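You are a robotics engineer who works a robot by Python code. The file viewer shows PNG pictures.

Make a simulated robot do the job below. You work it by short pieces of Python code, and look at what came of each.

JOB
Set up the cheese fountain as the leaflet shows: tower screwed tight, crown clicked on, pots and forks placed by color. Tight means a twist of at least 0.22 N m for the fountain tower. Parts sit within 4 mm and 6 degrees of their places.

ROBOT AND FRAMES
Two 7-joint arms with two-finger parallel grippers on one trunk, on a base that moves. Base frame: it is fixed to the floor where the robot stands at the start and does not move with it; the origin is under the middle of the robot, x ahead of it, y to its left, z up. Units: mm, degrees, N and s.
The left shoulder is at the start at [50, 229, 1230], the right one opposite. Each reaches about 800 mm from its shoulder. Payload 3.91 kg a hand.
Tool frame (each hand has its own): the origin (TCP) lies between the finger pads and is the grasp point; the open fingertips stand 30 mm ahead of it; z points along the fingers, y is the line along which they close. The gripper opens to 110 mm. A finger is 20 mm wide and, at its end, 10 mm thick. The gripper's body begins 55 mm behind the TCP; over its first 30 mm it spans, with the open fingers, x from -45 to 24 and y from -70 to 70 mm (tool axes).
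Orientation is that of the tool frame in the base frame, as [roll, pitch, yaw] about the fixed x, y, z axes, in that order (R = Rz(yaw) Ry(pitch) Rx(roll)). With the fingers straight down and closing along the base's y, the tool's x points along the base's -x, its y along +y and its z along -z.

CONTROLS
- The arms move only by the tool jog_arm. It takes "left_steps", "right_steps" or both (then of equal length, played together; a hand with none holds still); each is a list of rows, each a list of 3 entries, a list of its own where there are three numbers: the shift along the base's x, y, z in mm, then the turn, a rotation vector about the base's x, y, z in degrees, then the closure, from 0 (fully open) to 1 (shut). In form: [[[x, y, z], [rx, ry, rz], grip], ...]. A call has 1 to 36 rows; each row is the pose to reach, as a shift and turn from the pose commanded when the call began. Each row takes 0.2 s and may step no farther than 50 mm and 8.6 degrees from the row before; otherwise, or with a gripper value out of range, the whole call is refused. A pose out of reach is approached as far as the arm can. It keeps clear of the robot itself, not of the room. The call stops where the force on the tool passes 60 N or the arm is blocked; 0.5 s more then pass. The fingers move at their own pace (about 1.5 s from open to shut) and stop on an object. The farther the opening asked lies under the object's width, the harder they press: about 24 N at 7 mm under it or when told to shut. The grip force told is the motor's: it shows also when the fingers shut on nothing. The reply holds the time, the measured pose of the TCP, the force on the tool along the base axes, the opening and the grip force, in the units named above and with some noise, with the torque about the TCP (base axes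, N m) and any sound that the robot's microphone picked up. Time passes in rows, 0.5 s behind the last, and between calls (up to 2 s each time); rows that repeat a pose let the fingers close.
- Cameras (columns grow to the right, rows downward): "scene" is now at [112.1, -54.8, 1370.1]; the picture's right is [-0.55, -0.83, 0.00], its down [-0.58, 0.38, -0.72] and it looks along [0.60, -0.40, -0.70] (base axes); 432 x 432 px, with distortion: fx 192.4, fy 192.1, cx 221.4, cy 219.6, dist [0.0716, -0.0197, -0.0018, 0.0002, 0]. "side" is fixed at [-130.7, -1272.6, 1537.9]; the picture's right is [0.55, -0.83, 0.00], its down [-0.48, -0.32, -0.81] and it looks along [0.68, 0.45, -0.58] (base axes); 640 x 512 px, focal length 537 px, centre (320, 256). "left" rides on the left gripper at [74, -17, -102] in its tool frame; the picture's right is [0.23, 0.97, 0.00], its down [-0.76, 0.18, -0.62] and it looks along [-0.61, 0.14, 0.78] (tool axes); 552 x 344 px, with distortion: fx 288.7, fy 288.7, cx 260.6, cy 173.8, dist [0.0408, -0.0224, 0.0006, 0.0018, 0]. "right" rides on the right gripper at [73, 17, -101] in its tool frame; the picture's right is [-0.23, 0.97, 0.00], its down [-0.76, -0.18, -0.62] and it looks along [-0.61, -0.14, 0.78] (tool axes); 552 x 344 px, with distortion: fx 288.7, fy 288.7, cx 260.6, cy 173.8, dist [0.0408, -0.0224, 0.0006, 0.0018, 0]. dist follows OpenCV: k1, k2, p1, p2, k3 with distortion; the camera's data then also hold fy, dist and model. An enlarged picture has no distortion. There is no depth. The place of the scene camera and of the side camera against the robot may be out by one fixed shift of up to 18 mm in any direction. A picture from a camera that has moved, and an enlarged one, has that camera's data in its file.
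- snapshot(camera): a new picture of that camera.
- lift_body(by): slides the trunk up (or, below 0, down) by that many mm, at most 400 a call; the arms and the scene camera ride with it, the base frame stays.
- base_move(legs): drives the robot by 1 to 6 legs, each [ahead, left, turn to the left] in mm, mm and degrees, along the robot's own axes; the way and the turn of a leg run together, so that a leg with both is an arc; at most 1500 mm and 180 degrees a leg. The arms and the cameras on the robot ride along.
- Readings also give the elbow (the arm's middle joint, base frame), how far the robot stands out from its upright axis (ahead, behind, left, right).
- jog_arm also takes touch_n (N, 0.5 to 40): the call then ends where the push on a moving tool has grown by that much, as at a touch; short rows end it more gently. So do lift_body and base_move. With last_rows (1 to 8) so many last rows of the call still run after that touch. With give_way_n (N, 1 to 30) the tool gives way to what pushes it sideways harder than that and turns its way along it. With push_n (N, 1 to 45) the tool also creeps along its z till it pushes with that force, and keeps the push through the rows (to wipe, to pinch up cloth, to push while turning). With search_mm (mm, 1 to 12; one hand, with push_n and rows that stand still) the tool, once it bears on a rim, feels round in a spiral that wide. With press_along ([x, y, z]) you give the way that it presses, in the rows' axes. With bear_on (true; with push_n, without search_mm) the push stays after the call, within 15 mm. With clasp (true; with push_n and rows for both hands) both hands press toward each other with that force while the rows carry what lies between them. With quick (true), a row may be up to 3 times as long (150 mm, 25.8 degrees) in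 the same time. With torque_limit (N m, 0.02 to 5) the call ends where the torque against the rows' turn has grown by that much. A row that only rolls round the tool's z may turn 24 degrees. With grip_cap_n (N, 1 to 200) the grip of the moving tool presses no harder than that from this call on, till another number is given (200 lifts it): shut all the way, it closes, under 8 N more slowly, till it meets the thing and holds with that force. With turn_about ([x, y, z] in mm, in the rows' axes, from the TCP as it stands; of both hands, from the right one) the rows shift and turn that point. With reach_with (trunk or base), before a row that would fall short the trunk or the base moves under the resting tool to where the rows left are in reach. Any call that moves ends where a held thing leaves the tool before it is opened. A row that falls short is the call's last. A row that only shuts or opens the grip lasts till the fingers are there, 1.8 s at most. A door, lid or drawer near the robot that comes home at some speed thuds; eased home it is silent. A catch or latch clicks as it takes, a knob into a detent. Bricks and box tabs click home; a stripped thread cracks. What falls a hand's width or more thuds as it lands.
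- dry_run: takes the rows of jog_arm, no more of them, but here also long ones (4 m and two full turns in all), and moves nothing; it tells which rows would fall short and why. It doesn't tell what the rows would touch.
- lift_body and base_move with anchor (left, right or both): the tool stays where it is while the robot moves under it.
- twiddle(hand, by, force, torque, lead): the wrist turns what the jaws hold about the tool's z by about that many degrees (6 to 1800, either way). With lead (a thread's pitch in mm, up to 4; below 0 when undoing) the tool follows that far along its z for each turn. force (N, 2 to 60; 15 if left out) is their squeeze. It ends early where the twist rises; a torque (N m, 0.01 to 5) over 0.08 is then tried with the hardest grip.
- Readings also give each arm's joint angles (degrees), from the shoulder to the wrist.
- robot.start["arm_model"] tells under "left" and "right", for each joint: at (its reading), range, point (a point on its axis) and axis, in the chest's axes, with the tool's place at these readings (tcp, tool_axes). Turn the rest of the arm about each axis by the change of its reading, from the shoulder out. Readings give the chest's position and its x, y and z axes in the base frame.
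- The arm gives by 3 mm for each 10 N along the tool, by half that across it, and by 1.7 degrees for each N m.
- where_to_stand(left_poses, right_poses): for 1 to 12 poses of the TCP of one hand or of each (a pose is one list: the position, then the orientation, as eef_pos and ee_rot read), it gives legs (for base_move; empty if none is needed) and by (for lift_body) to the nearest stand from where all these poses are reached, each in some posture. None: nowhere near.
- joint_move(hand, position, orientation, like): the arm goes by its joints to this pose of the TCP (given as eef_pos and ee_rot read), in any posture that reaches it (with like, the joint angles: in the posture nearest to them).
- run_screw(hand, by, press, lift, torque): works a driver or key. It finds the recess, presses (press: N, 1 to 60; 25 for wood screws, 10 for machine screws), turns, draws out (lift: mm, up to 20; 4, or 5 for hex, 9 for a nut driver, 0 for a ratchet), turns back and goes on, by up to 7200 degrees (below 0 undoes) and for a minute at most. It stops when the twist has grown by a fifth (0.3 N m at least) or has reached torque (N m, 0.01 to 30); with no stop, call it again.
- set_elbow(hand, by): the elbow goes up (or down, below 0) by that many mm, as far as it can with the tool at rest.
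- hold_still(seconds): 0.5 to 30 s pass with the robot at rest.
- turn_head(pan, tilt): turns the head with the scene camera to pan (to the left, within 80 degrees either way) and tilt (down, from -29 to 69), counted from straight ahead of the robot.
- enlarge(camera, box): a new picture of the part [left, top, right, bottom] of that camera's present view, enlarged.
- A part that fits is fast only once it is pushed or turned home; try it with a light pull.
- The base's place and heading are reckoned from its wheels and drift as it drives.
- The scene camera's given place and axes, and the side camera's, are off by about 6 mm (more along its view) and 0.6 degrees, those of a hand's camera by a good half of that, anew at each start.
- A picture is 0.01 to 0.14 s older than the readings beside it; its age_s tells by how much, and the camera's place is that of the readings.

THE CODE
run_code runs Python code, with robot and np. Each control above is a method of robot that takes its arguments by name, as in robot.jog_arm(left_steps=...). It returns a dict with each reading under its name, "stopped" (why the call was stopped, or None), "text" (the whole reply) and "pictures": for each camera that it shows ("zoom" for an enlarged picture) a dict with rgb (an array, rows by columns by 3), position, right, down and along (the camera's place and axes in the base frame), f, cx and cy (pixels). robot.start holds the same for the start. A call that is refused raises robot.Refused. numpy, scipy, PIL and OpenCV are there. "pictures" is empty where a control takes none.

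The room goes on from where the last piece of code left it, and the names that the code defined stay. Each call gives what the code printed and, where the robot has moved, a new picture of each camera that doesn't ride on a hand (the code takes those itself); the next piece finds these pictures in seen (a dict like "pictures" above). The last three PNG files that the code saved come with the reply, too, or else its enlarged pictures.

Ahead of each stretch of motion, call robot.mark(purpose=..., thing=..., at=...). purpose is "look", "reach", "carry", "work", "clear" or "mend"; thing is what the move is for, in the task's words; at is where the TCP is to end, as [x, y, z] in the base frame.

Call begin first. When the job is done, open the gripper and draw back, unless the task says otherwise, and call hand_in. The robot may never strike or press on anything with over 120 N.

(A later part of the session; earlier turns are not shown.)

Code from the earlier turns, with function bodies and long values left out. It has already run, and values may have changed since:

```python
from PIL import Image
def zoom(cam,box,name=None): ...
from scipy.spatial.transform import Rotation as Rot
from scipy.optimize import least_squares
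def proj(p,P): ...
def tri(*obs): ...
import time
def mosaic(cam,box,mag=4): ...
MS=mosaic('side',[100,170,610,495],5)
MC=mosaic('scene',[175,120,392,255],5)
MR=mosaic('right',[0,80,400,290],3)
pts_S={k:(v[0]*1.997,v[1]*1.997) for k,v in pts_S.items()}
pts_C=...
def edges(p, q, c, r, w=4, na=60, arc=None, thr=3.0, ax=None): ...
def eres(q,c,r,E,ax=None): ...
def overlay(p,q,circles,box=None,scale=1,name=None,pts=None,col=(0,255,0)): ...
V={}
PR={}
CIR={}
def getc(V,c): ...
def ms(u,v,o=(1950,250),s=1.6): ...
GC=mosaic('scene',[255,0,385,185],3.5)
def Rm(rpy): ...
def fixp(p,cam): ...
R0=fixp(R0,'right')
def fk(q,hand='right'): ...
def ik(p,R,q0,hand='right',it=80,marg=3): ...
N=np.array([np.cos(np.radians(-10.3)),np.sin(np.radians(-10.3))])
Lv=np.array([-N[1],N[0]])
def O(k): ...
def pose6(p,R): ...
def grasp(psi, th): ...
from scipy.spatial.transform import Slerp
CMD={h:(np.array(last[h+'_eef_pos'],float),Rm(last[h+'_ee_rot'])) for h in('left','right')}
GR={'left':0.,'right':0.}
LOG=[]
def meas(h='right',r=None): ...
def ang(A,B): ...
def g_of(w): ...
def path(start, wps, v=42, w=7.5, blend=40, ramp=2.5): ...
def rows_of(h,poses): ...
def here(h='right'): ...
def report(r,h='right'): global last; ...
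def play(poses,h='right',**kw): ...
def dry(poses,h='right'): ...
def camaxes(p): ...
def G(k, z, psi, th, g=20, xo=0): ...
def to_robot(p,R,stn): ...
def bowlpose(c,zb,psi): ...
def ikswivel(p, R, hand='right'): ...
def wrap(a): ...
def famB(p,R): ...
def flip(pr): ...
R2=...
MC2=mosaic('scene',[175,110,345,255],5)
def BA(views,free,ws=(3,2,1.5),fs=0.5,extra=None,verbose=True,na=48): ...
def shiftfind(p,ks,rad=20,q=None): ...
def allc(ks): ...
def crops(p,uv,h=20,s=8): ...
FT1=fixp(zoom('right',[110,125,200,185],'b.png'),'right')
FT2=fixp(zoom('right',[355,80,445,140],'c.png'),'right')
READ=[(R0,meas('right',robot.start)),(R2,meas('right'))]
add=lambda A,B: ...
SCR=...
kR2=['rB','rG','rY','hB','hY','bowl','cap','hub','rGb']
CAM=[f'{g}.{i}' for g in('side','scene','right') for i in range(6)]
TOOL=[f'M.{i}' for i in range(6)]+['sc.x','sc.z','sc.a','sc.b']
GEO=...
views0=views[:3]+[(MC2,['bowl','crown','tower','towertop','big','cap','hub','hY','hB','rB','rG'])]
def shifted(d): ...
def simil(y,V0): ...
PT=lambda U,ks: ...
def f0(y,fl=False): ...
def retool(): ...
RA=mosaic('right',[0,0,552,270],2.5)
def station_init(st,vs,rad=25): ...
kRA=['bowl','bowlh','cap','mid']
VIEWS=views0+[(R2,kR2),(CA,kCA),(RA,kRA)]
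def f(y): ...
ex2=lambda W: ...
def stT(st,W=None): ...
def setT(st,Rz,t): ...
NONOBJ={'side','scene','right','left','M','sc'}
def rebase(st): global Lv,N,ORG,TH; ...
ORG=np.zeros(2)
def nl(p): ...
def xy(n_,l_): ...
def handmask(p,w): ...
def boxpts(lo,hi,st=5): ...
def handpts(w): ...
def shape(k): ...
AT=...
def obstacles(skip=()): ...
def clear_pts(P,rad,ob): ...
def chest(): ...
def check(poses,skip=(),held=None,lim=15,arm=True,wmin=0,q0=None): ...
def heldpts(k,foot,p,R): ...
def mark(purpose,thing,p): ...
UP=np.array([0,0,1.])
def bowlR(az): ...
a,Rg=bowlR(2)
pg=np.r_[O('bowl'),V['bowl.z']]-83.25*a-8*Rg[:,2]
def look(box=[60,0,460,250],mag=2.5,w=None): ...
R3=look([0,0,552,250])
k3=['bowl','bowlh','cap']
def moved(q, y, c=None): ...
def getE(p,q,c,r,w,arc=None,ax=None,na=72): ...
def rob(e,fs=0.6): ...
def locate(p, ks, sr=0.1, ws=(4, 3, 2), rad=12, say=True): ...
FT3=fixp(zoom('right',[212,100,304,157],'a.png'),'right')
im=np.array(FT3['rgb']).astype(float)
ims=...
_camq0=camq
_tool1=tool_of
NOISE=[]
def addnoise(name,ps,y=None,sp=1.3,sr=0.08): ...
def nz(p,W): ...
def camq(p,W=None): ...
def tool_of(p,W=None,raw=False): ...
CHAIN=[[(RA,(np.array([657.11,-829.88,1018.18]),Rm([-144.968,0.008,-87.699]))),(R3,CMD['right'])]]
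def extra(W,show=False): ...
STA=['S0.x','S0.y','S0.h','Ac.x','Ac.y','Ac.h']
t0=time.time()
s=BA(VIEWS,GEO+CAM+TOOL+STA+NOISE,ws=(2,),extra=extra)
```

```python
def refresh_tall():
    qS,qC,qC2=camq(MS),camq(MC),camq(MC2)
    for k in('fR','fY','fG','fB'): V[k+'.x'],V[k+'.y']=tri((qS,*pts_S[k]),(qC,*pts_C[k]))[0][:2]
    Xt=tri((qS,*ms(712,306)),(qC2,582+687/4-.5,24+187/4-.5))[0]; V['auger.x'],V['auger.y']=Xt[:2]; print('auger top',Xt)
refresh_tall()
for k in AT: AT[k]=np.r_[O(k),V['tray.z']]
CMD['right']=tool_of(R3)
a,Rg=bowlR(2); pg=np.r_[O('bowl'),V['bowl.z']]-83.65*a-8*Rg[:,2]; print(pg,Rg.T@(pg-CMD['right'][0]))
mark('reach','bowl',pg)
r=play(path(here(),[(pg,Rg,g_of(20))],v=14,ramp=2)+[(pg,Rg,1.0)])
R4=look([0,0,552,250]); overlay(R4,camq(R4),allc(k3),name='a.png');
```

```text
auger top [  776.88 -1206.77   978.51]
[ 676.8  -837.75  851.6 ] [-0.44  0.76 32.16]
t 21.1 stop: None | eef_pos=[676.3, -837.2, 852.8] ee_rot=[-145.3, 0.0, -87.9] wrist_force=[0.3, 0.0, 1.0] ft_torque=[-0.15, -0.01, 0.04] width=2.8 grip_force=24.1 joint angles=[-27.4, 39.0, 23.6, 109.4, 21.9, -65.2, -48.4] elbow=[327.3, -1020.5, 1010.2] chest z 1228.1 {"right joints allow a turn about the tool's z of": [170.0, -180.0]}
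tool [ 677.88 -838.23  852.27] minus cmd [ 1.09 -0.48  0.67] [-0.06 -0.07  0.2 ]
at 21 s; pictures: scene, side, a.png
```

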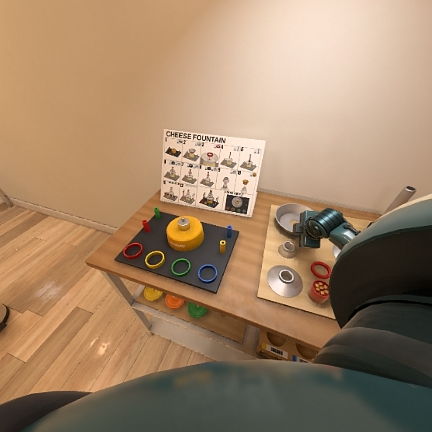

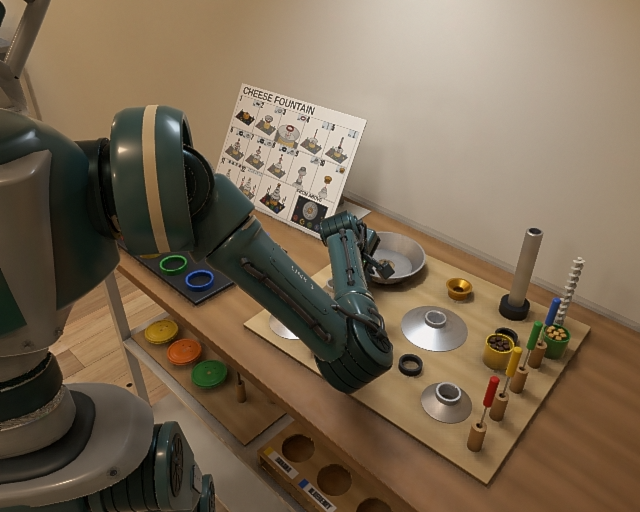

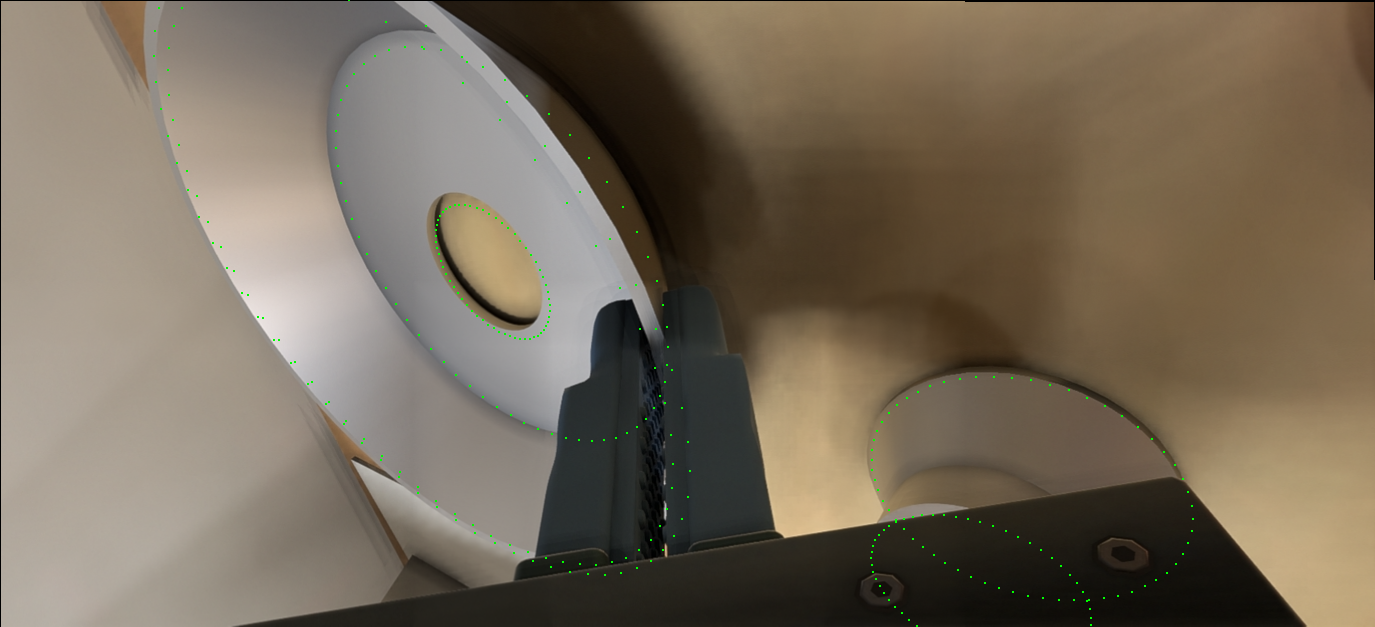

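```python
def axv(y): return Rot.from_rotvec(np.radians([y[0],y[1],0])).apply([0,0,1.])
def fitpart(pq,cs,foot,tilt=(0,0),ws=(8,5,3,2),st=5,rad=0,sz=50,say=True):
    # pq: list of (picture, camera); cs: list of (height, radius, arc); returns foot and axis in the map frame
    y=np.r_[foot,tilt].astype(float); y0=y.copy()
    for w in ws:
        ax=axv(y[3:]); ob=[(q,h,r,getE(p,q,y[:3]+h*ax,r,w*p.get('wf',1),arc,ax)) for p,q in pq for h,r,arc in (cs if not isinstance(cs,dict) else cs[p['cam']])]; ob=[o for o in ob if len(o[3])]
        def ee(y): ax=axv(y[3:]); return np.concatenate([eres(q,y[:3]+h*ax,r,E,ax) for q,h,r,E in ob])
        s=least_squares(lambda y:np.r_[rob(ee(y),max(0.6,w/4)),(y[3:]-y0[3:])/st,(y[2]-y0[2])/sz],y); y=s.x
    sd=np.sqrt(np.diag(np.linalg.pinv(s.jac.T@s.jac)))
    if say: print('part: foot',y[:3].round(2),'tilt',y[3:].round(2),'sd',sd.round(2),'res',round(float(np.median(np.abs(ee(y)))),2),'n',len(ee(y)))
    return y[:3],axv(y[3:])
def drawpart(p,q,cs,foot,ax,name=None,extra_c=[],**kw): return overlay(p,q,[(foot+h*ax,r,ax) for h,r,_ in cs]+extra_c,name=name,**kw)
tz=V['tray.z']
CS=dict(bowl=[(V['bowl.z']-tz,V['bowl.ro'],(60,300)),(V['bowl.z']-tz,V['bowl.ri'],None),(V['bowl.zb']-tz,V['bowl.rh'],None),(V['bowl.zb']-tz,V['bowl.rf'],(100,260))])
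locate(R4,['cap'],0.03)
f_,ax=fitpart([(R4,R4['q'])],CS['bowl'],AT['bowl']+[0,0,2],ws=(10,6,3,2)); print(f_-AT['bowl'])
drawpart(R4,R4['q'],CS['bowl'],f_,ax,'a.png');
```

```text
located: off [-1.21  0.66  0.22 -0.    0.    0.  ] sd [0.18 0.49 0.7  0.03 0.03 0.03] res 0.1 n 27 tool [ 676.67 -837.57  852.49]
part: foot [ 765.48 -837.08  809.85] tilt [ 1.25 -1.04] sd [0.23 0.12 0.14 0.07 0.08] res 0.08 n 152
[ 0.54 -2.41  0.48]
at 21 s; pictures: a.png
```

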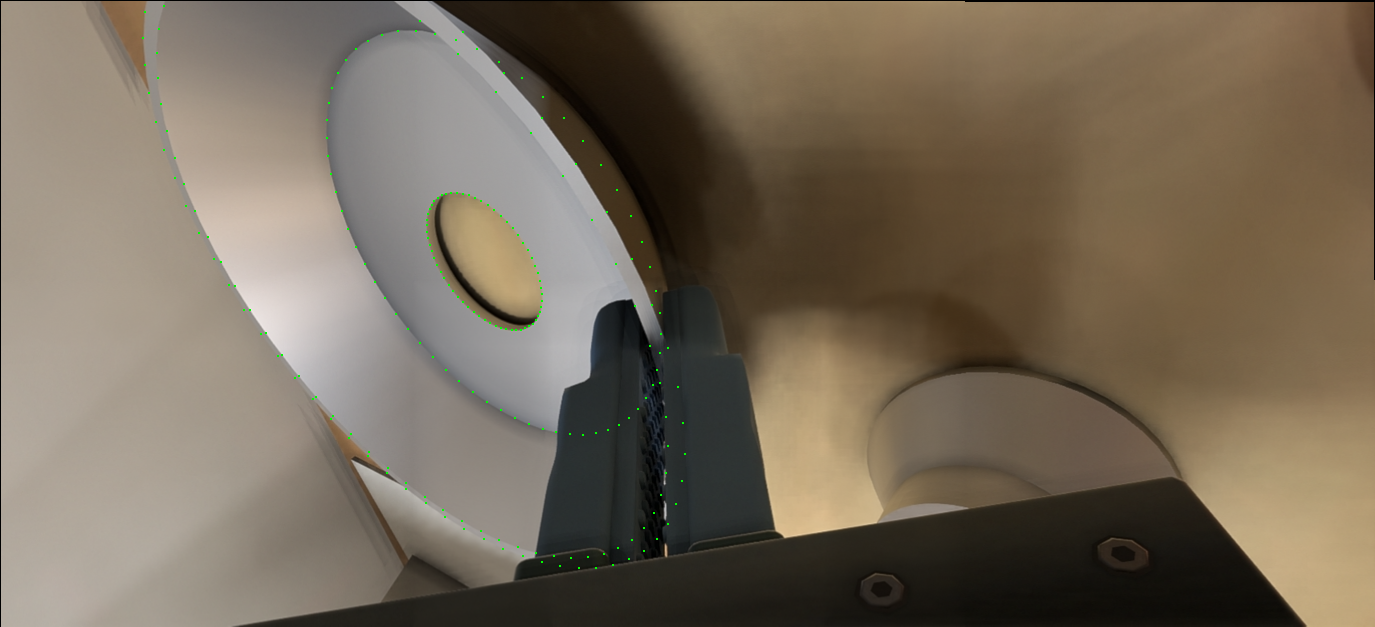

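```python
HELD={}
def hold(k,foot,ax,tool):
    t,R=tool; HELD.update(k=k,foot=R.T@(foot-t),ax=R.T@ax); P=heldpts(k,[0,0,0],np.zeros(3),np.eye(3)); Ra=Rot.align_vectors([HELD['ax']],[UP])[0].as_matrix(); HELD['pts']=P@Ra.T+HELD['foot']; AT.pop(k,None)
def place(foot,Rapprox,ax=UP):
    # tool pose that sets the held part's foot at foot, upright, near the orientation Rapprox
    R=Rot.align_vectors([ax],[Rapprox@HELD['ax']])[0].as_matrix()@Rapprox; return np.array(foot,float)-R@HELD['foot'],R
hold('bowl',f_,ax,R4['tool'])
H=O('hub'); b0=O('bowl')
w1=place([*b0+[-8,4],tz+60],Rg); w2=place([*xy(770,-560),930],bowlR(20)[1]); w3=place([*H,930],bowlR(40)[1]); w4=place([*H,918],bowlR(40)[1])
P1=path(here(),[(*w1,1),(*w2,1),(*w3,1),(*w4,1)],v=30,w=5,blend=[30,80,12],ramp=3)
check(P1[2:],held=HELD['pts'],wmin=3,lim=30); t=dry(P1)
```

```text
clear: held-hub 21.0@0.8
joints end [ 25.  29. -30. 117.  18. -95. -50.] min [-28.  29. -30. 115.  18. -99. -50.] max [ 26.  48.  28. 136.  27. -73. -42.] err 0.2
19 rows: every row is in reach
at 21 s; pictures: scene, side
```

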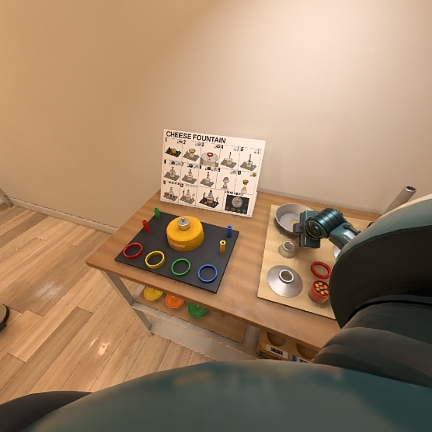

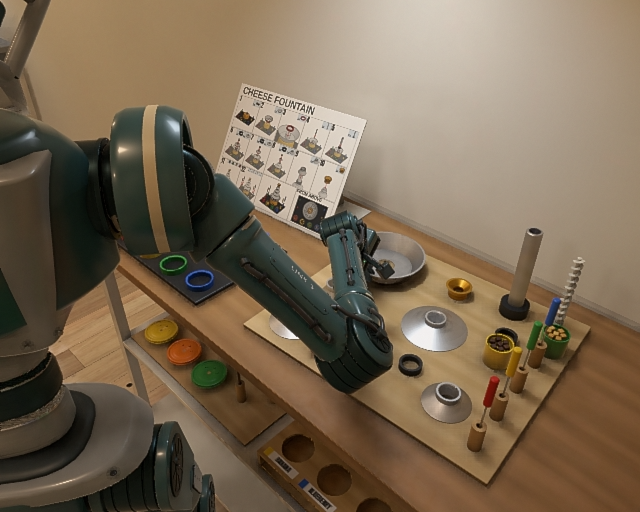

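```python
w4=place([*H,902],bowlR(40)[1])
P1=path(here(),[(*w1,1),(*w2,1),(*w3,1),(*w4,1)],v=30,w=5,blend=[30,80,18],ramp=3)
check(P1[2:],held=HELD['pts'],wmin=3,lim=30)
mark('carry','bowl',place([*H,V['hub.zb']],w4[1])[0]); r=play(P1)
R5=look([0,0,552,250]); C5=mosaic('scene',[115,190,260,290],4.5); C5['st']='Ac'
t,R=tool_of(R5); drawpart(R5,camq(R5),CS['bowl'],t+R@HELD['foot'],R@HELD['ax'],'a.png',allc(['rR','rY','rG','rB','hubtop','hR','hG','hB','hY']))
drawpart(C5,camq(C5),CS['bowl'],t+R@HELD['foot'],R@HELD['ax'],'b.png',allc(['hubtop']),scale=1.5);
```

```text
clear: held-hub 21.0@0.78
joints end [ 24.  29. -31. 116.  17. -93. -50.] min [-28.  29. -31. 115.  17. -99. -50.] max [ 26.  48.  27. 136.  27. -73. -42.] err 0.2
t 25.4 stop: None | eef_pos=[550.1, -486.5, 948.9] ee_rot=[-146.3, -1.2, -49.7] wrist_force=[-0.2, -0.1, -1.2] ft_torque=[-0.09, 0.13, 0.01] width=2.6 grip_force=24.2 joint angles=[23.8, 29.4, -31.0, 115.9, 16.6, -93.1, -49.3] elbow=[441.8, -824.7, 984.2] chest z 1228.2 {"right joints allow a turn about the tool's z of": [100.0, -190.0]}
tool [ 549.69 -486.45  947.43] minus cmd [-0.43 -0.1   1.19] [0.02 0.1  0.21]
at 25 s; pictures: scene, side, a.png, b.png
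```

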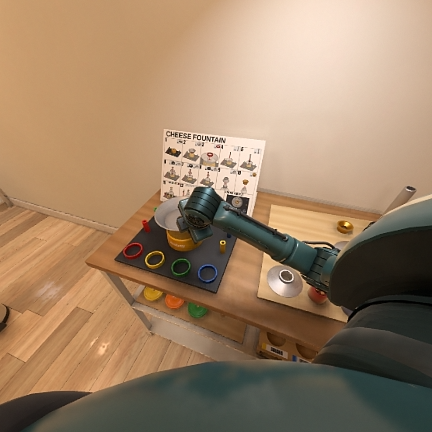

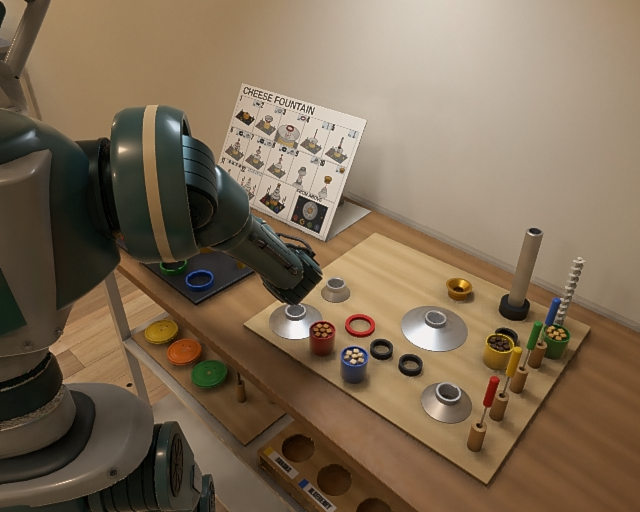

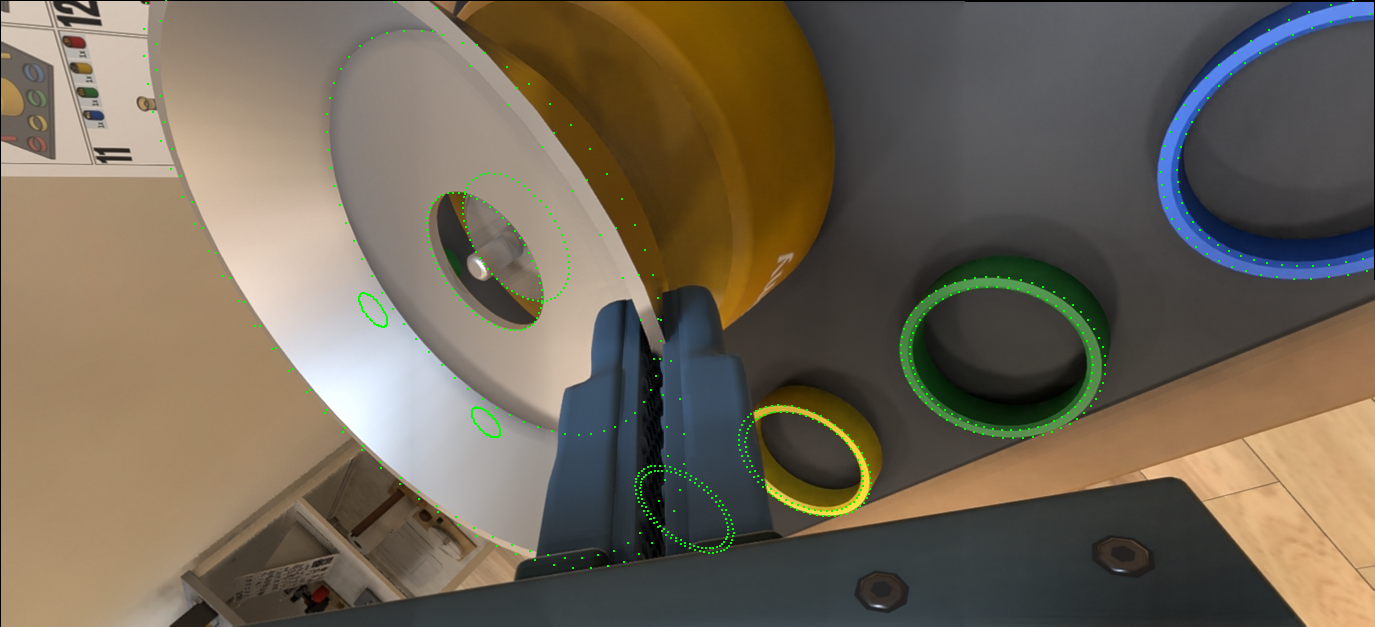

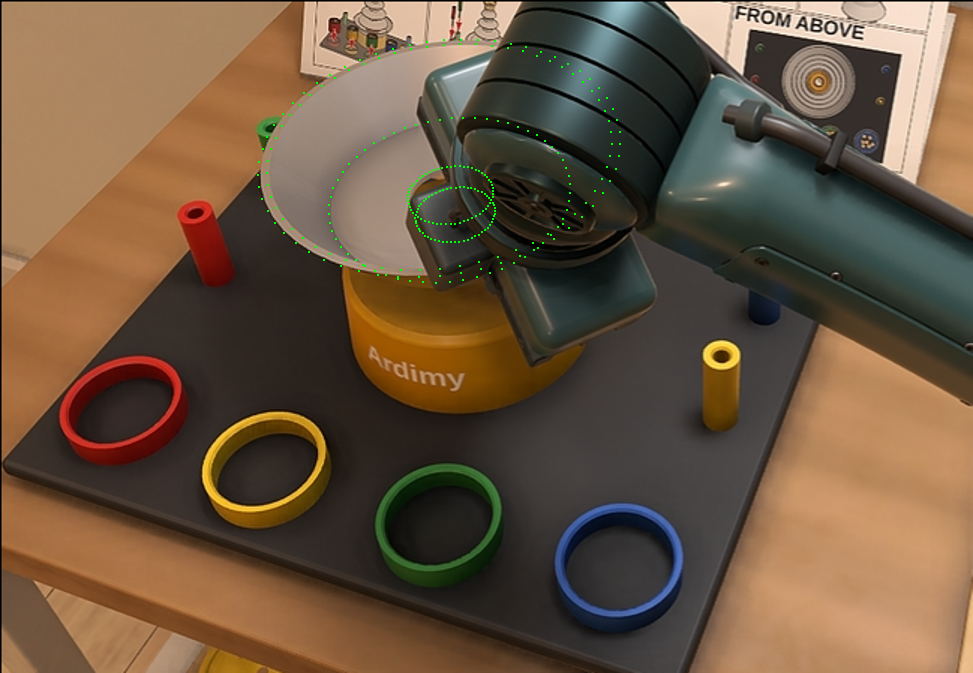

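```python
CIR['basebot']=[('hub','mat.z','base.rb',(-45,30))]
k5=['rB','rG','rY','rGb','rYb','basebot']
locate(R5,k5,0.08); t,R=R5['tool']
f_,ax=fitpart([(R5,R5['q'])],CS['bowl'],t+R@HELD['foot'],ws=(5,3,2)); print('foot-hub',f_[:2]-H)
V['pin.z']=V['hub.z']+16; print('pin px',proj(R5['q'],[*H,V['pin.z']]), 'true-cmd',t-CMD['right'][0])
drawpart(R5,R5['q'],CS['bowl'],f_,ax,'a.png',allc(k5+['hubtop'])+[([*H,V['pin.z']],3.5)],box=[400,140,620,360],scale=4);
```

```text
located: off [-0.05 -1.37  1.14 -0.01 -0.01 -0.03] sd [0.16 0.13 0.23 0.06 0.07 0.03] res 0.37 n 368 tool [ 549.64 -487.83  948.57]
part: foot [ 619.05 -434.15  903.69] tilt [-0.21  0.45] sd [0.13 0.21 0.14 0.06 0.08] res 0.11 n 163
foot-hub [-0.9  -1.39]
pin px [[478.69 267.03]] true-cmd [-0.49 -1.47  2.33]
at 25 s; pictures: a.png
```

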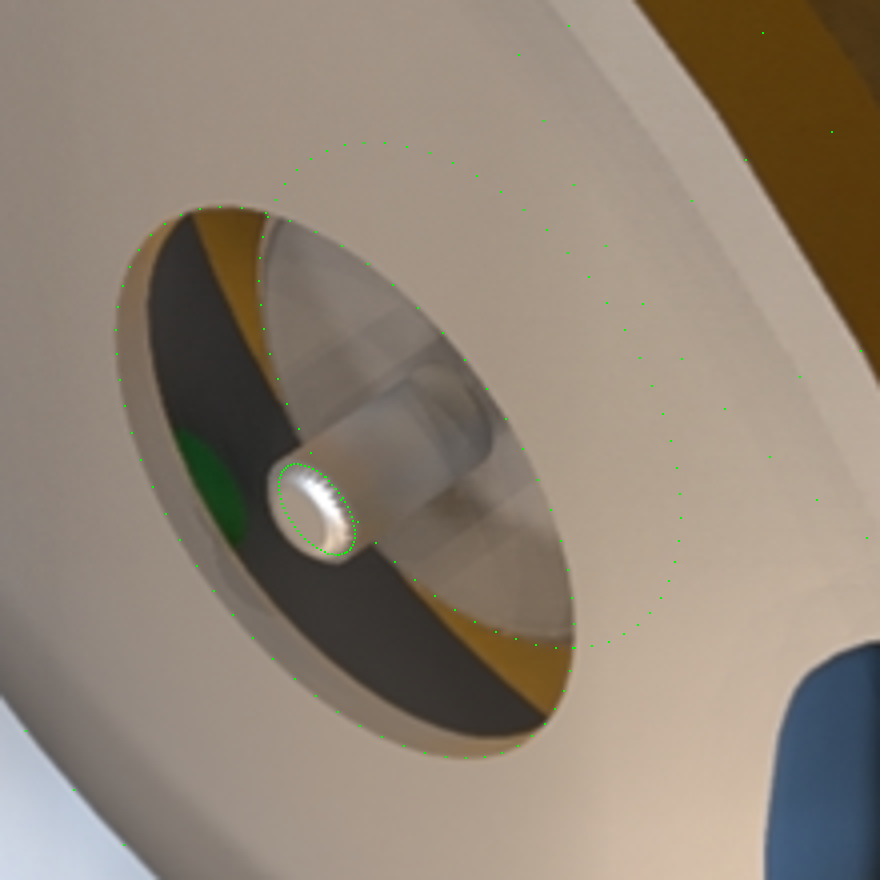

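```python
CHAIN[0].append((R5,CMD['right'])); addnoise('n5',[R5],np.r_[R5['tool'][0]-tool_of(R5)[0],0,0,0]); VIEWS.append((R5,k5))
def sync(p):
    # from here on count the commanded pose as the one seen in the picture
    CMD['right']=p['tool']
sync(R5); hold('bowl',f_,ax,R5['tool'])
def down(xy_,zs,R,g=1.0):
    return [(*place([*xy_,z],R),g) for z in zs]
R=CMD['right'][1]
r=play(down(H,[902,899,896,893.5,891,888,884,879.5,875,871.5,869,867.3,866.1,865.3],R),touch_n=5)
R6=look([0,0,552,250]); locate(R6,k5,0.08); t,R=R6['tool']
f_,ax=fitpart([(R6,R6['q'])],CS['bowl'],t+R@HELD['foot'],ws=(5,3,2)); print('foot-hub',f_[:2]-H,f_[2]-V['hub.zb'])
drawpart(R6,R6['q'],CS['bowl'],f_,ax,'a.png',allc(k5+['hubtop']));
```

```text
t 28.9 stop: stopped in row 14 (right hand): the force on the tool changed by as much as was asked; the commanded pose now lies on the row's line, as far along as the tool got | eef_pos=[549.8, -485.0, 910.4] ee_rot=[-145.5, -1.2, -49.8] wrist_force=[-0.2, -0.4, 1.3] ft_torque=[-0.08, 0.02, 0.0] width=2.6 grip_force=23.7 joint angles=[20.3, 29.5, -32.8, 112.4, 13.2, -86.0, -48.3] elbow=[432.6, -840.8, 978.3] chest z 1228.2 {"right joints allow a turn about the tool's z of": [100.0, -190.0], 'stopped in row 14 (right hand)': "the force on the tool changed by as much as was asked; the commanded pose now lies on the row's line, as far along as the tool got"}
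  off by [-0.39  1.6   0.98] 0.41
tool [ 549.94 -485.54  909.6 ] minus cmd [ 0.14 -0.54 -0.8 ] [-0.17  0.04 -0.05]
located: off [-0.1  -1.43  1.06  0.01  0.01  0.02] sd [0.12 0.13 0.21 0.06 0.06 0.04] res 0.29 n 246 tool [ 549.84 -486.98  910.66]
part: foot [ 619.77 -432.99  867.05] tilt [ 0.24 -0.24] sd [0.14 0.22 0.14 0.06 0.08] res 0.13 n 135
foot-hub [-0.19 -0.22] 1.1257492102589595
at 29 s; pictures: scene, side, a.png
```

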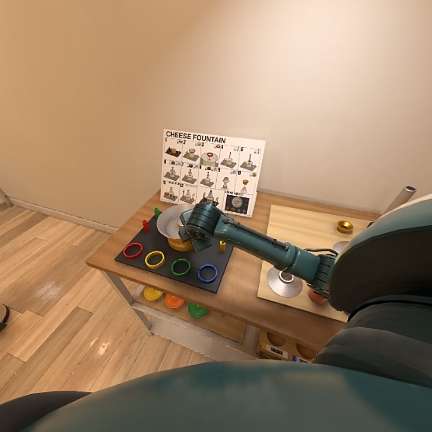

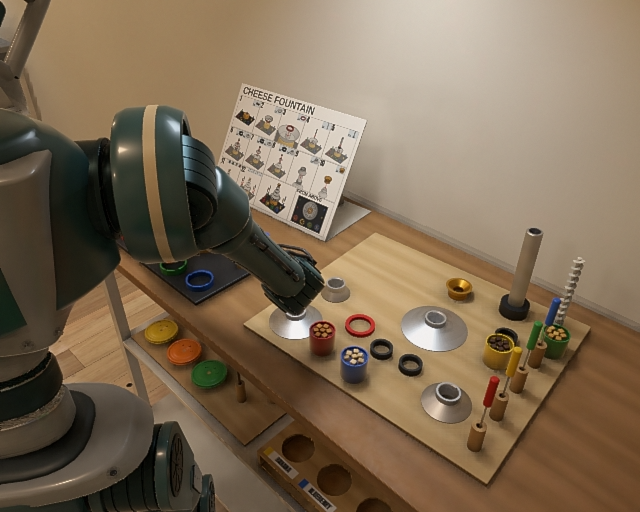

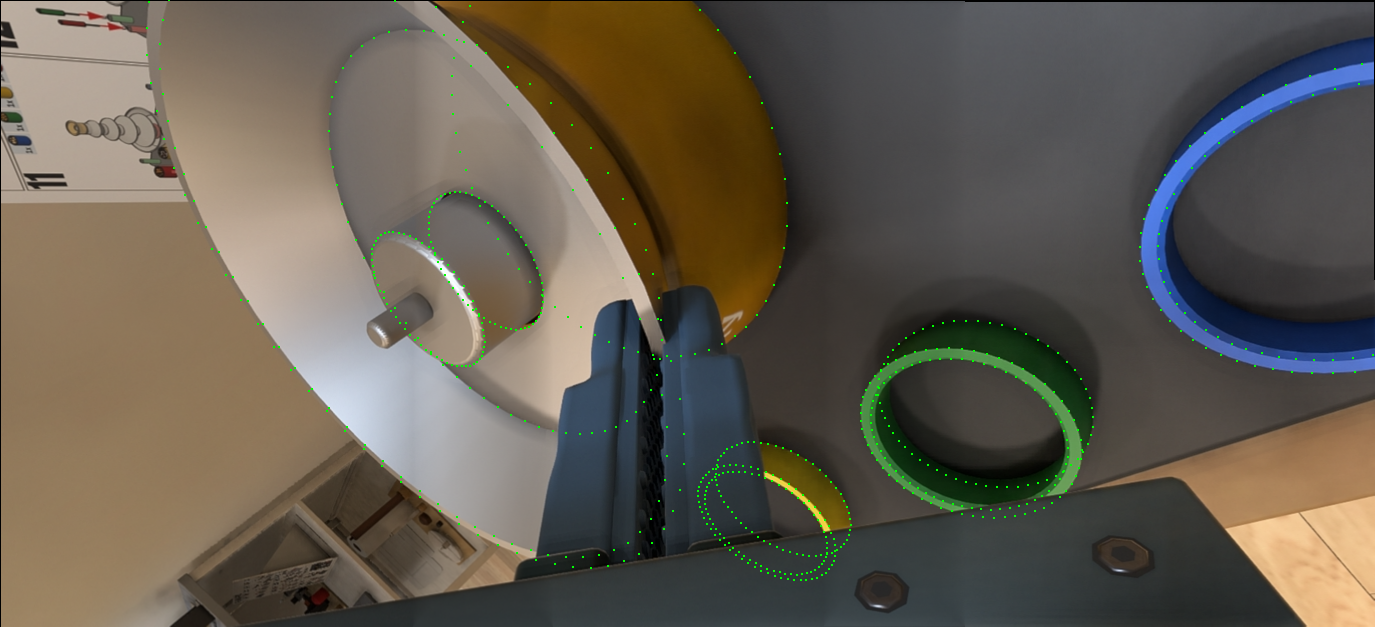

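```python
sync(R6); AT['bowl']=np.r_[H,866.5]
def top(c,z,az,th=0,g=0,xo=0):
    R=grasp(az,th); return np.array([c[0],c[1],z])-R@[xo,0,g],R
p0,R0_=CMD['right']
Popen=[(p0,R0_,g_of(20))]
ps,Rs=top(O('seal'),tz+1.3,-70,0,30)
wA=(p0-34*R0_[:,2],R0_,g_of(22)); wB=(np.r_[xy(660,-600),965],Slerp([0,1],Rot.from_matrix([R0_,Rs]))(0.6).as_matrix(),g_of(60)); wC=(ps+[0,0,75],Rs,g_of(74)); wD=(ps+[0,0,35],Rs,g_of(74))
P0_=path((p0,R0_,g_of(20)),[wA,wB,wC,wD],v=38,w=6,blend=[15,90,40])
check(P0_+[(ps,Rs,g_of(74))],lim=20); dry(P0_);
```

```text
clear: fing-bowl -2.9@0.0, fing-table 0.4@0.98, fing-seal 8.3@0.98
joints end [-37.  41.  35. 110.  50. -91. -76.] min [ -39.   30.  -32.  110.   14. -102.  -76.] max [ 20.  51.  43. 132.  57. -87. -46.] err 0.2
16 rows: every row is in reach
at 29 s; pictures: scene, side
```

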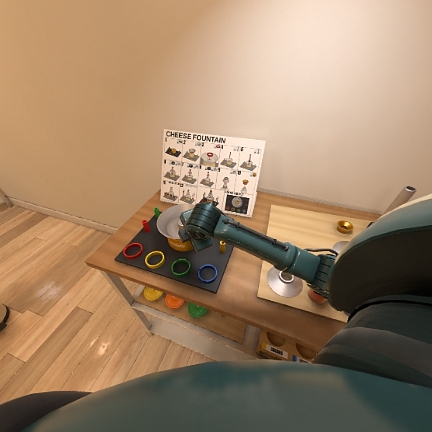

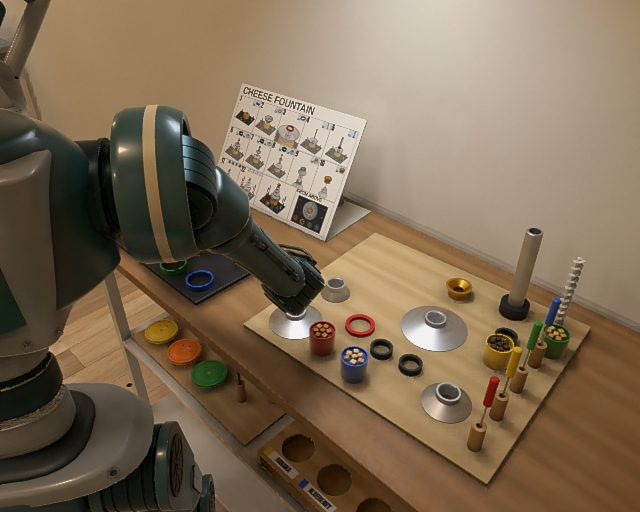

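```python
import inspect
def clear_pts(P,rad,ob):
    A=np.array([o[1:] for o in ob]); dr=np.linalg.norm(P[:,None,:2]-A[None,:,:2],axis=2)-A[:,2]; dz=np.maximum(P[:,None,2]-A[:,4],A[:,3]-P[:,None,2])
    d=(np.where((dr>0)&(dz>0),np.hypot(dr,dz),np.maximum(dr,dz))-np.reshape(rad,(-1,1))).min(0); out={}
    for o,x in zip(ob,d): out[o[0]]=min(out.get(o[0],1e9),x)
    n_=(P[:,:2]-ORG)@N; l_=(P[:,:2]-ORG)@Lv; rad=np.broadcast_to(rad,n_.shape)
    m=n_>480-rad
    if m.any(): out['table']=(P[m,2]-rad[m]-np.where(l_[m]>-605,V['mat.z'],V['tray.z'])).min()
    m=(l_>-540-rad)&(l_<-100+rad)&(P[:,2]<1085+rad)
    if m.any(): out['leaflet']=((865+(P[m,2]-806)*0.54-n_[m])*0.88-rad[m]).min()
    return out
pa=p0-40*R0_[:,2]
mark('clear','bowl',pa); r=play([(p0,R0_,g_of(20))]+path((p0,R0_,g_of(20)),[(pa,R0_,g_of(22))],v=22,ramp=1.5))
mark('reach','seal',ps); r=play(path(here(),[wB,wC,wD],v=38,w=6,blend=[90,40]))
R7=look([0,0,552,250]); k7=['seal','sealb','cap','mid','pR']
locate(R7,k7,0.08); print('true-cmd',R7['tool'][0]-CMD['right'][0]); overlay(R7,R7['q'],allc(k7+['sp1','big']),name='a.png');
```

```text
t 30.7 stop: None | eef_pos=[531.7, -499.8, 942.0] ee_rot=[-145.8, -1.1, -49.8] wrist_force=[0.6, -0.5, -0.3] ft_torque=[-0.01, 0.0, 0.02] width=21.8 grip_force=0.0 joint angles=[20.3, 30.9, -31.5, 120.1, 15.2, -93.0, -47.2] elbow=[435.3, -842.8, 980.5] chest z 1228.2 {"right joints allow a turn about the tool's z of": [100.0, -190.0]}
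t 34.3 stop: None | eef_pos=[565.1, -890.9, 872.5] ee_rot=[179.7, 0.0, -70.0] wrist_force=[0.4, -1.0, 0.4] ft_torque=[-0.01, 0.0, -0.01] width=73.8 grip_force=0.2 joint angles=[-41.5, 44.9, 38.3, 114.8, 55.8, -93.0, -71.7] elbow=[319.8, -1065.1, 1060.4] chest z 1227.6 {"right joints allow a turn about the tool's z of": [270.0, -110.0]}
  off by [-0.32  3.54 -3.17] 0.3
tool [ 565.29 -891.28  872.23] minus cmd [ 0.19 -0.38 -0.27] [ 0.   -0.   -0.09]
located: off [-0.04 -0.47  0.66 -0.03 -0.06  0.03] sd [0.08 0.08 0.16 0.07 0.07 0.05] res 0.4 n 219 tool [ 565.25 -891.75  872.89]
true-cmd [ 0.15 -0.85  0.39]
at 34 s; pictures: scene, side, a.png
```

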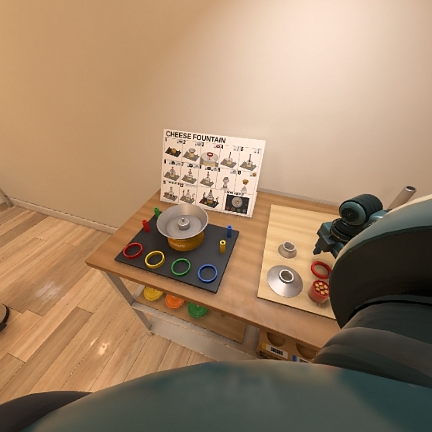

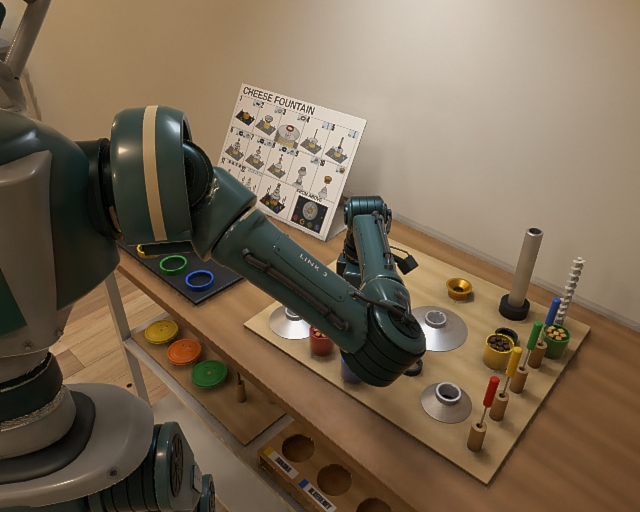

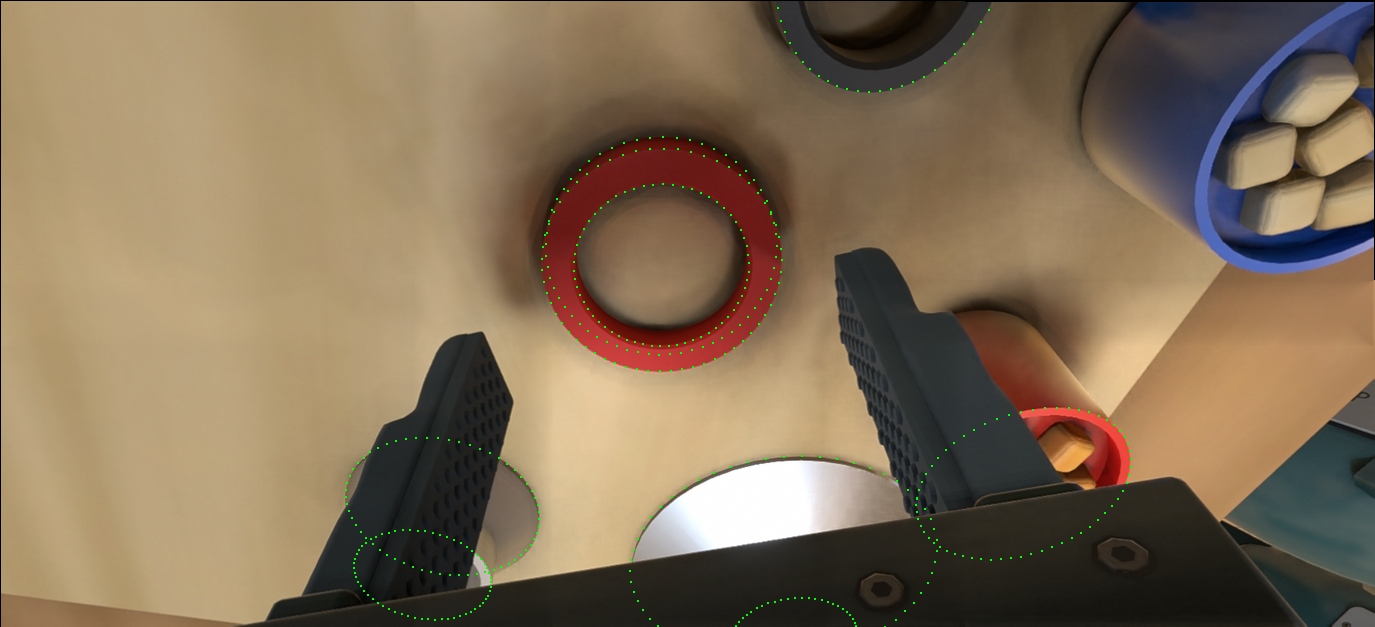

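```python
addnoise('n7',[R7],np.r_[R7['tool'][0]-tool_of(R7)[0],0,0,0]); VIEWS.append((R7,k7+['sp1']))
sync(R7)
CS['seal']=[(V['seal.z']-tz,V['seal.ro'],None),(V['seal.z']-tz,V['seal.ri'],None),(0,V['seal.ro'],(-60,60))]
f_,ax=fitpart([(R7,R7['q'])],CS['seal'],AT['seal'],ws=(3,2),st=0.05)
ps,Rs=top(f_,f_[2]+1.3,-70,0,30)
r=play(path(here(),[(ps,Rs,g_of(68))],v=14,ramp=2)+[(ps,Rs,g_of(48))])
R8=look([150,40,400,200]); t,R=tool_of(R8)
f8,ax8=fitpart([(R8,camq(R8))],CS['seal'],t+R@[0,0,31.3],ws=(8,5,3,2)); print('in tool',R.T@(f8-t))
drawpart(R8,camq(R8),CS['seal'],f8,ax8,'a.png',scale=1.5);
```

```text
part: foot [ 565.42 -894.44  809.24] tilt [0. 0.] sd [0.05 0.09 0.22 0.05 0.05] res 0.45 n 163
t 36.1 stop: None | eef_pos=[566.7, -895.3, 841.7] ee_rot=[-180.0, -0.1, -69.9] wrist_force=[-1.0, -0.1, -1.3] ft_torque=[0.0, 0.0, 0.0] width=57.0 grip_force=22.6 joint angles=[-40.7, 43.7, 34.2, 110.9, 53.0, -87.9, -73.5] elbow=[317.3, -1058.9, 1055.0] chest z 1227.6 {"right joints allow a turn about the tool's z of": [360.0, -110.0]}
tool [ 566.92 -896.24  840.97] minus cmd [ 1.49 -1.79  0.43] [-0.01 -0.17 -0.04]
part: foot [ 566.37 -894.58  808.45] tilt [0.19 0.36] sd [0.07 0.17 0.26 0.35 0.39] res 0.35 n 143
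in tool [-1.79  0.03 32.51]
at 36 s; pictures: scene, side, a.png
```

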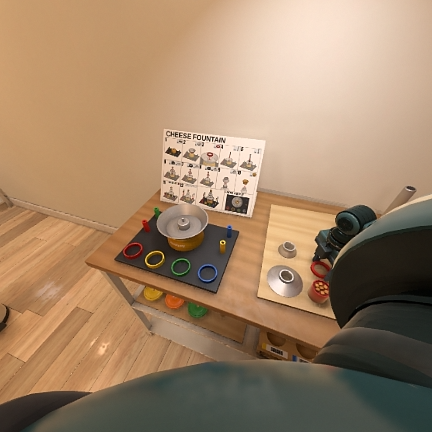

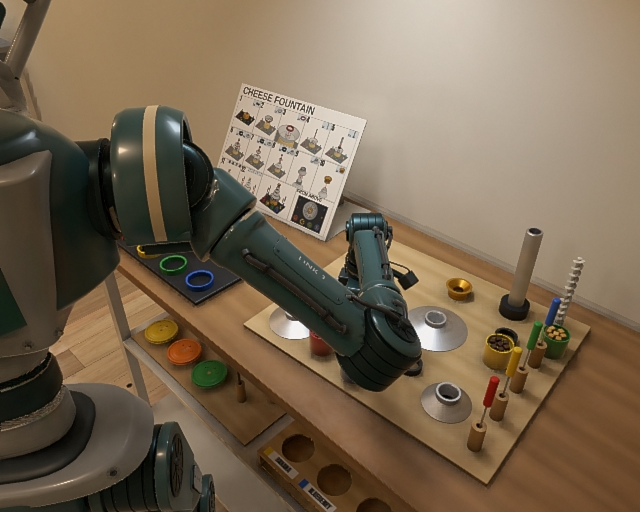

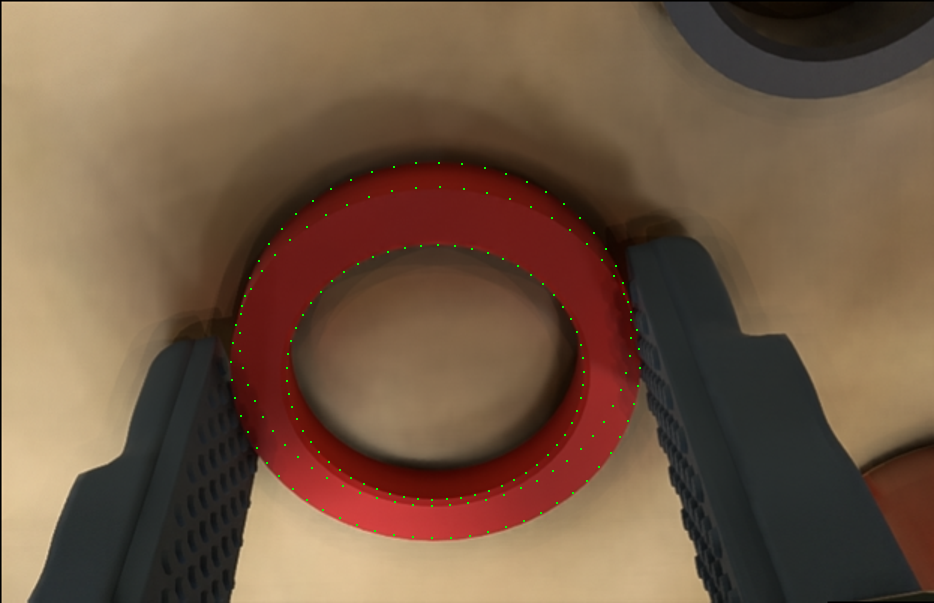

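```python
hold('seal',f8,UP,tool_of(R8)); gs=GR['right']
CMD['right']=(np.r_[O('seal'),tz]-CMD['right'][1]@HELD['foot'],CMD['right'][1])
Rh=grasp(-35,0); R=CMD['right'][1]
P1=path(here(),[(*place([*O('seal'),900],R),gs),(*place([*xy(690,-480),945],grasp(-45,0)),gs),(*place([*H,945],Rh),gs),(*place([*H,901],Rh),gs)],v=38,w=6,blend=[50,80,25],ramp=3)
check(P1[1:],held=HELD['pts'],wmin=57,lim=25,skip=['hub']); t=dry(P1)
if 'short' not in t:
    mark('carry','seal',place([*H,870.5],Rh)[0]); r=play(P1)
    R9=look([0,0,552,250]); t,R=tool_of(R9)
    drawpart(R9,camq(R9),CS['seal'],t+R@HELD['foot'],R@HELD['ax'],'a.png',allc(['rR','rY','rG','hubtop','hR','hG'])+[(AT['bowl']+[0,0,h],r) for h,r,_ in CS['bowl']]);
```

```text
clear: held-bowl -0.9@0.98, fing-bowl 1.5@0.98
joints end [  57.   21.  -44.   64.   47. -101.  -76.] min [ -43.   21.  -44.   64.   47. -112.  -76.] max [ 58.  69.  45. 121.  70. -92. -53.] err 0.2
19 rows: every row is in reach
t 40.4 stop: None | eef_pos=[621.4, -434.9, 935.1] ee_rot=[-179.7, 0.0, -35.0] wrist_force=[0.9, 0.6, 0.7] ft_torque=[0.01, 0.01, -0.02] width=57.0 grip_force=22.0 joint angles=[61.3, 25.6, -55.7, 64.9, 57.7, -96.0, -71.1] elbow=[521.4, -717.4, 1103.6] chest z 1230.4 {"right joints allow a turn about the tool's z of": [290.0, -100.0]}
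tool [ 620.7  -435.37  933.76] minus cmd [-0.66 -1.56  0.25] [ 0.21 -0.01  0.  ]
at 40 s; pictures: scene, side, a.png
```

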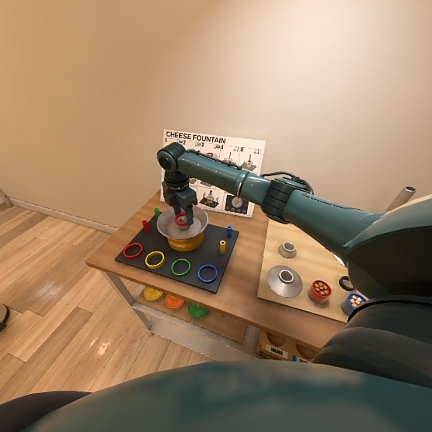

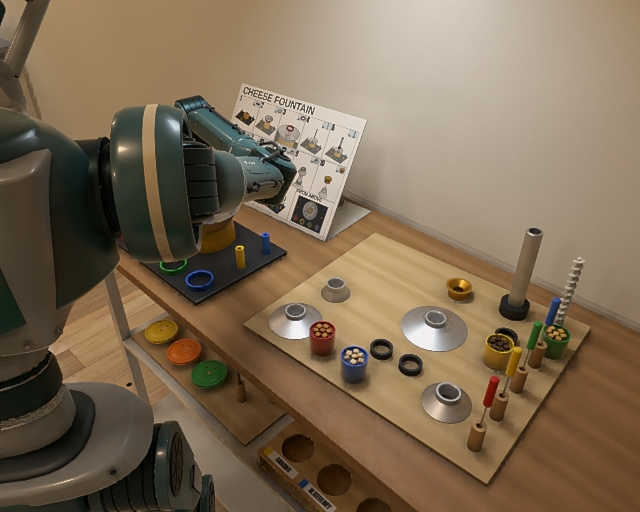

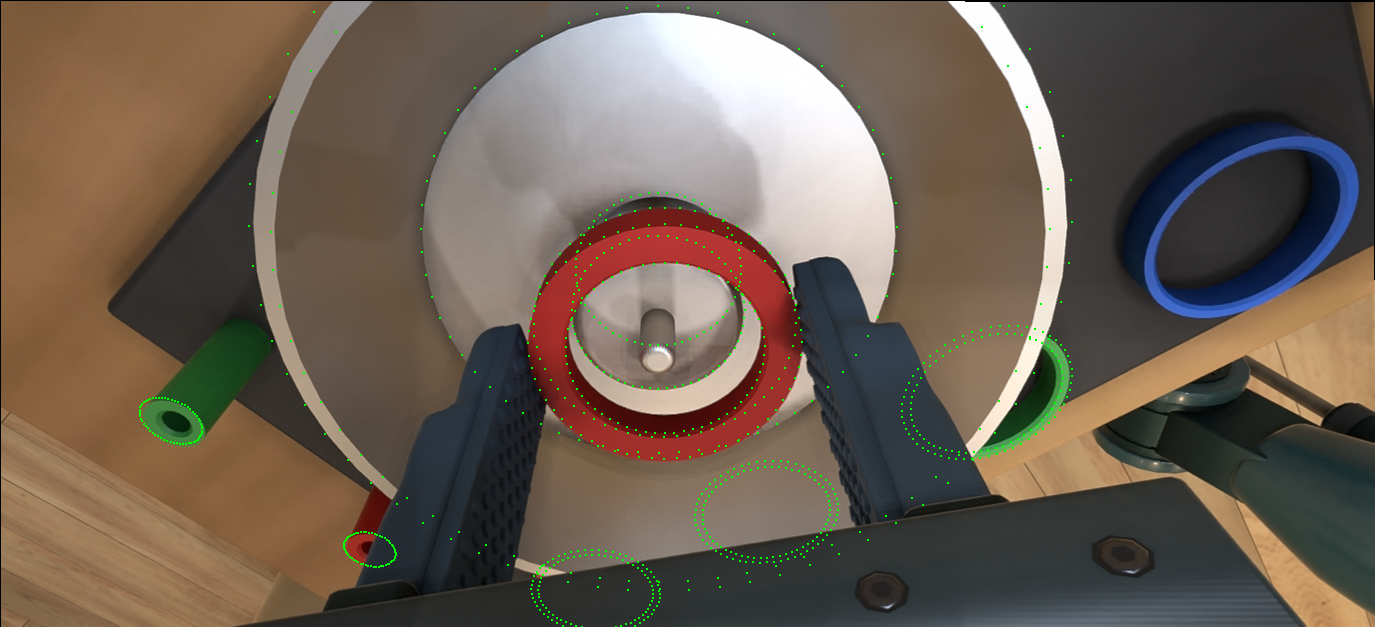

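```python
CIR['hubtop2']=[('hub','hub.z','hub.r',(110,250))]
k9=['rB','rBb','hG','hubtop2']
locate(R9,k9,0.08,rad=8); t,R=R9['tool']
fb,axb=fitpart([(R9,R9['q'])],CS['bowl'],AT['bowl']-[0,0,1.5],ws=(7,4,2),st=0.3); print('bowl-hub',fb[:2]-H)
f_,ax=fitpart([(R9,R9['q'])],CS['seal'],t+R@HELD['foot'],ws=(4,3,2),st=0.5); print('seal-hub',f_[:2]-H,'in tool',R.T@(f_-t),'true-cmd',t-CMD['right'][0])
drawpart(R9,R9['q'],CS['seal'],f_,ax,'a.png',allc(['hubtop'])+[([*H,V['pin.z']],3.5),([*H,V['hub.z']],4)],box=[500,170,830,490],scale=3);
```

```text
located: off [ 0.65 -0.83  0.87 -0.09 -0.01 -0.13] sd [0.11 0.12 0.07 0.05 0.05 0.02] res 0.28 n 268 tool [ 621.35 -436.2   934.63]
part: foot [ 619.71 -432.59  866.23] tilt [0.01 0.06] sd [0.05 0.05 0.08 0.15 0.16] res 0.22 n 95
bowl-hub [-0.25  0.17]
part: foot [ 619.77 -434.9   902.01] tilt [0.02 0.14] sd [0.1  0.11 0.23 0.3  0.32] res 0.42 n 148
seal-hub [-0.19 -2.13] in tool [-2.05 -0.   32.62] true-cmd [-0.01 -2.39  1.12]
at 40 s; pictures: a.png
```

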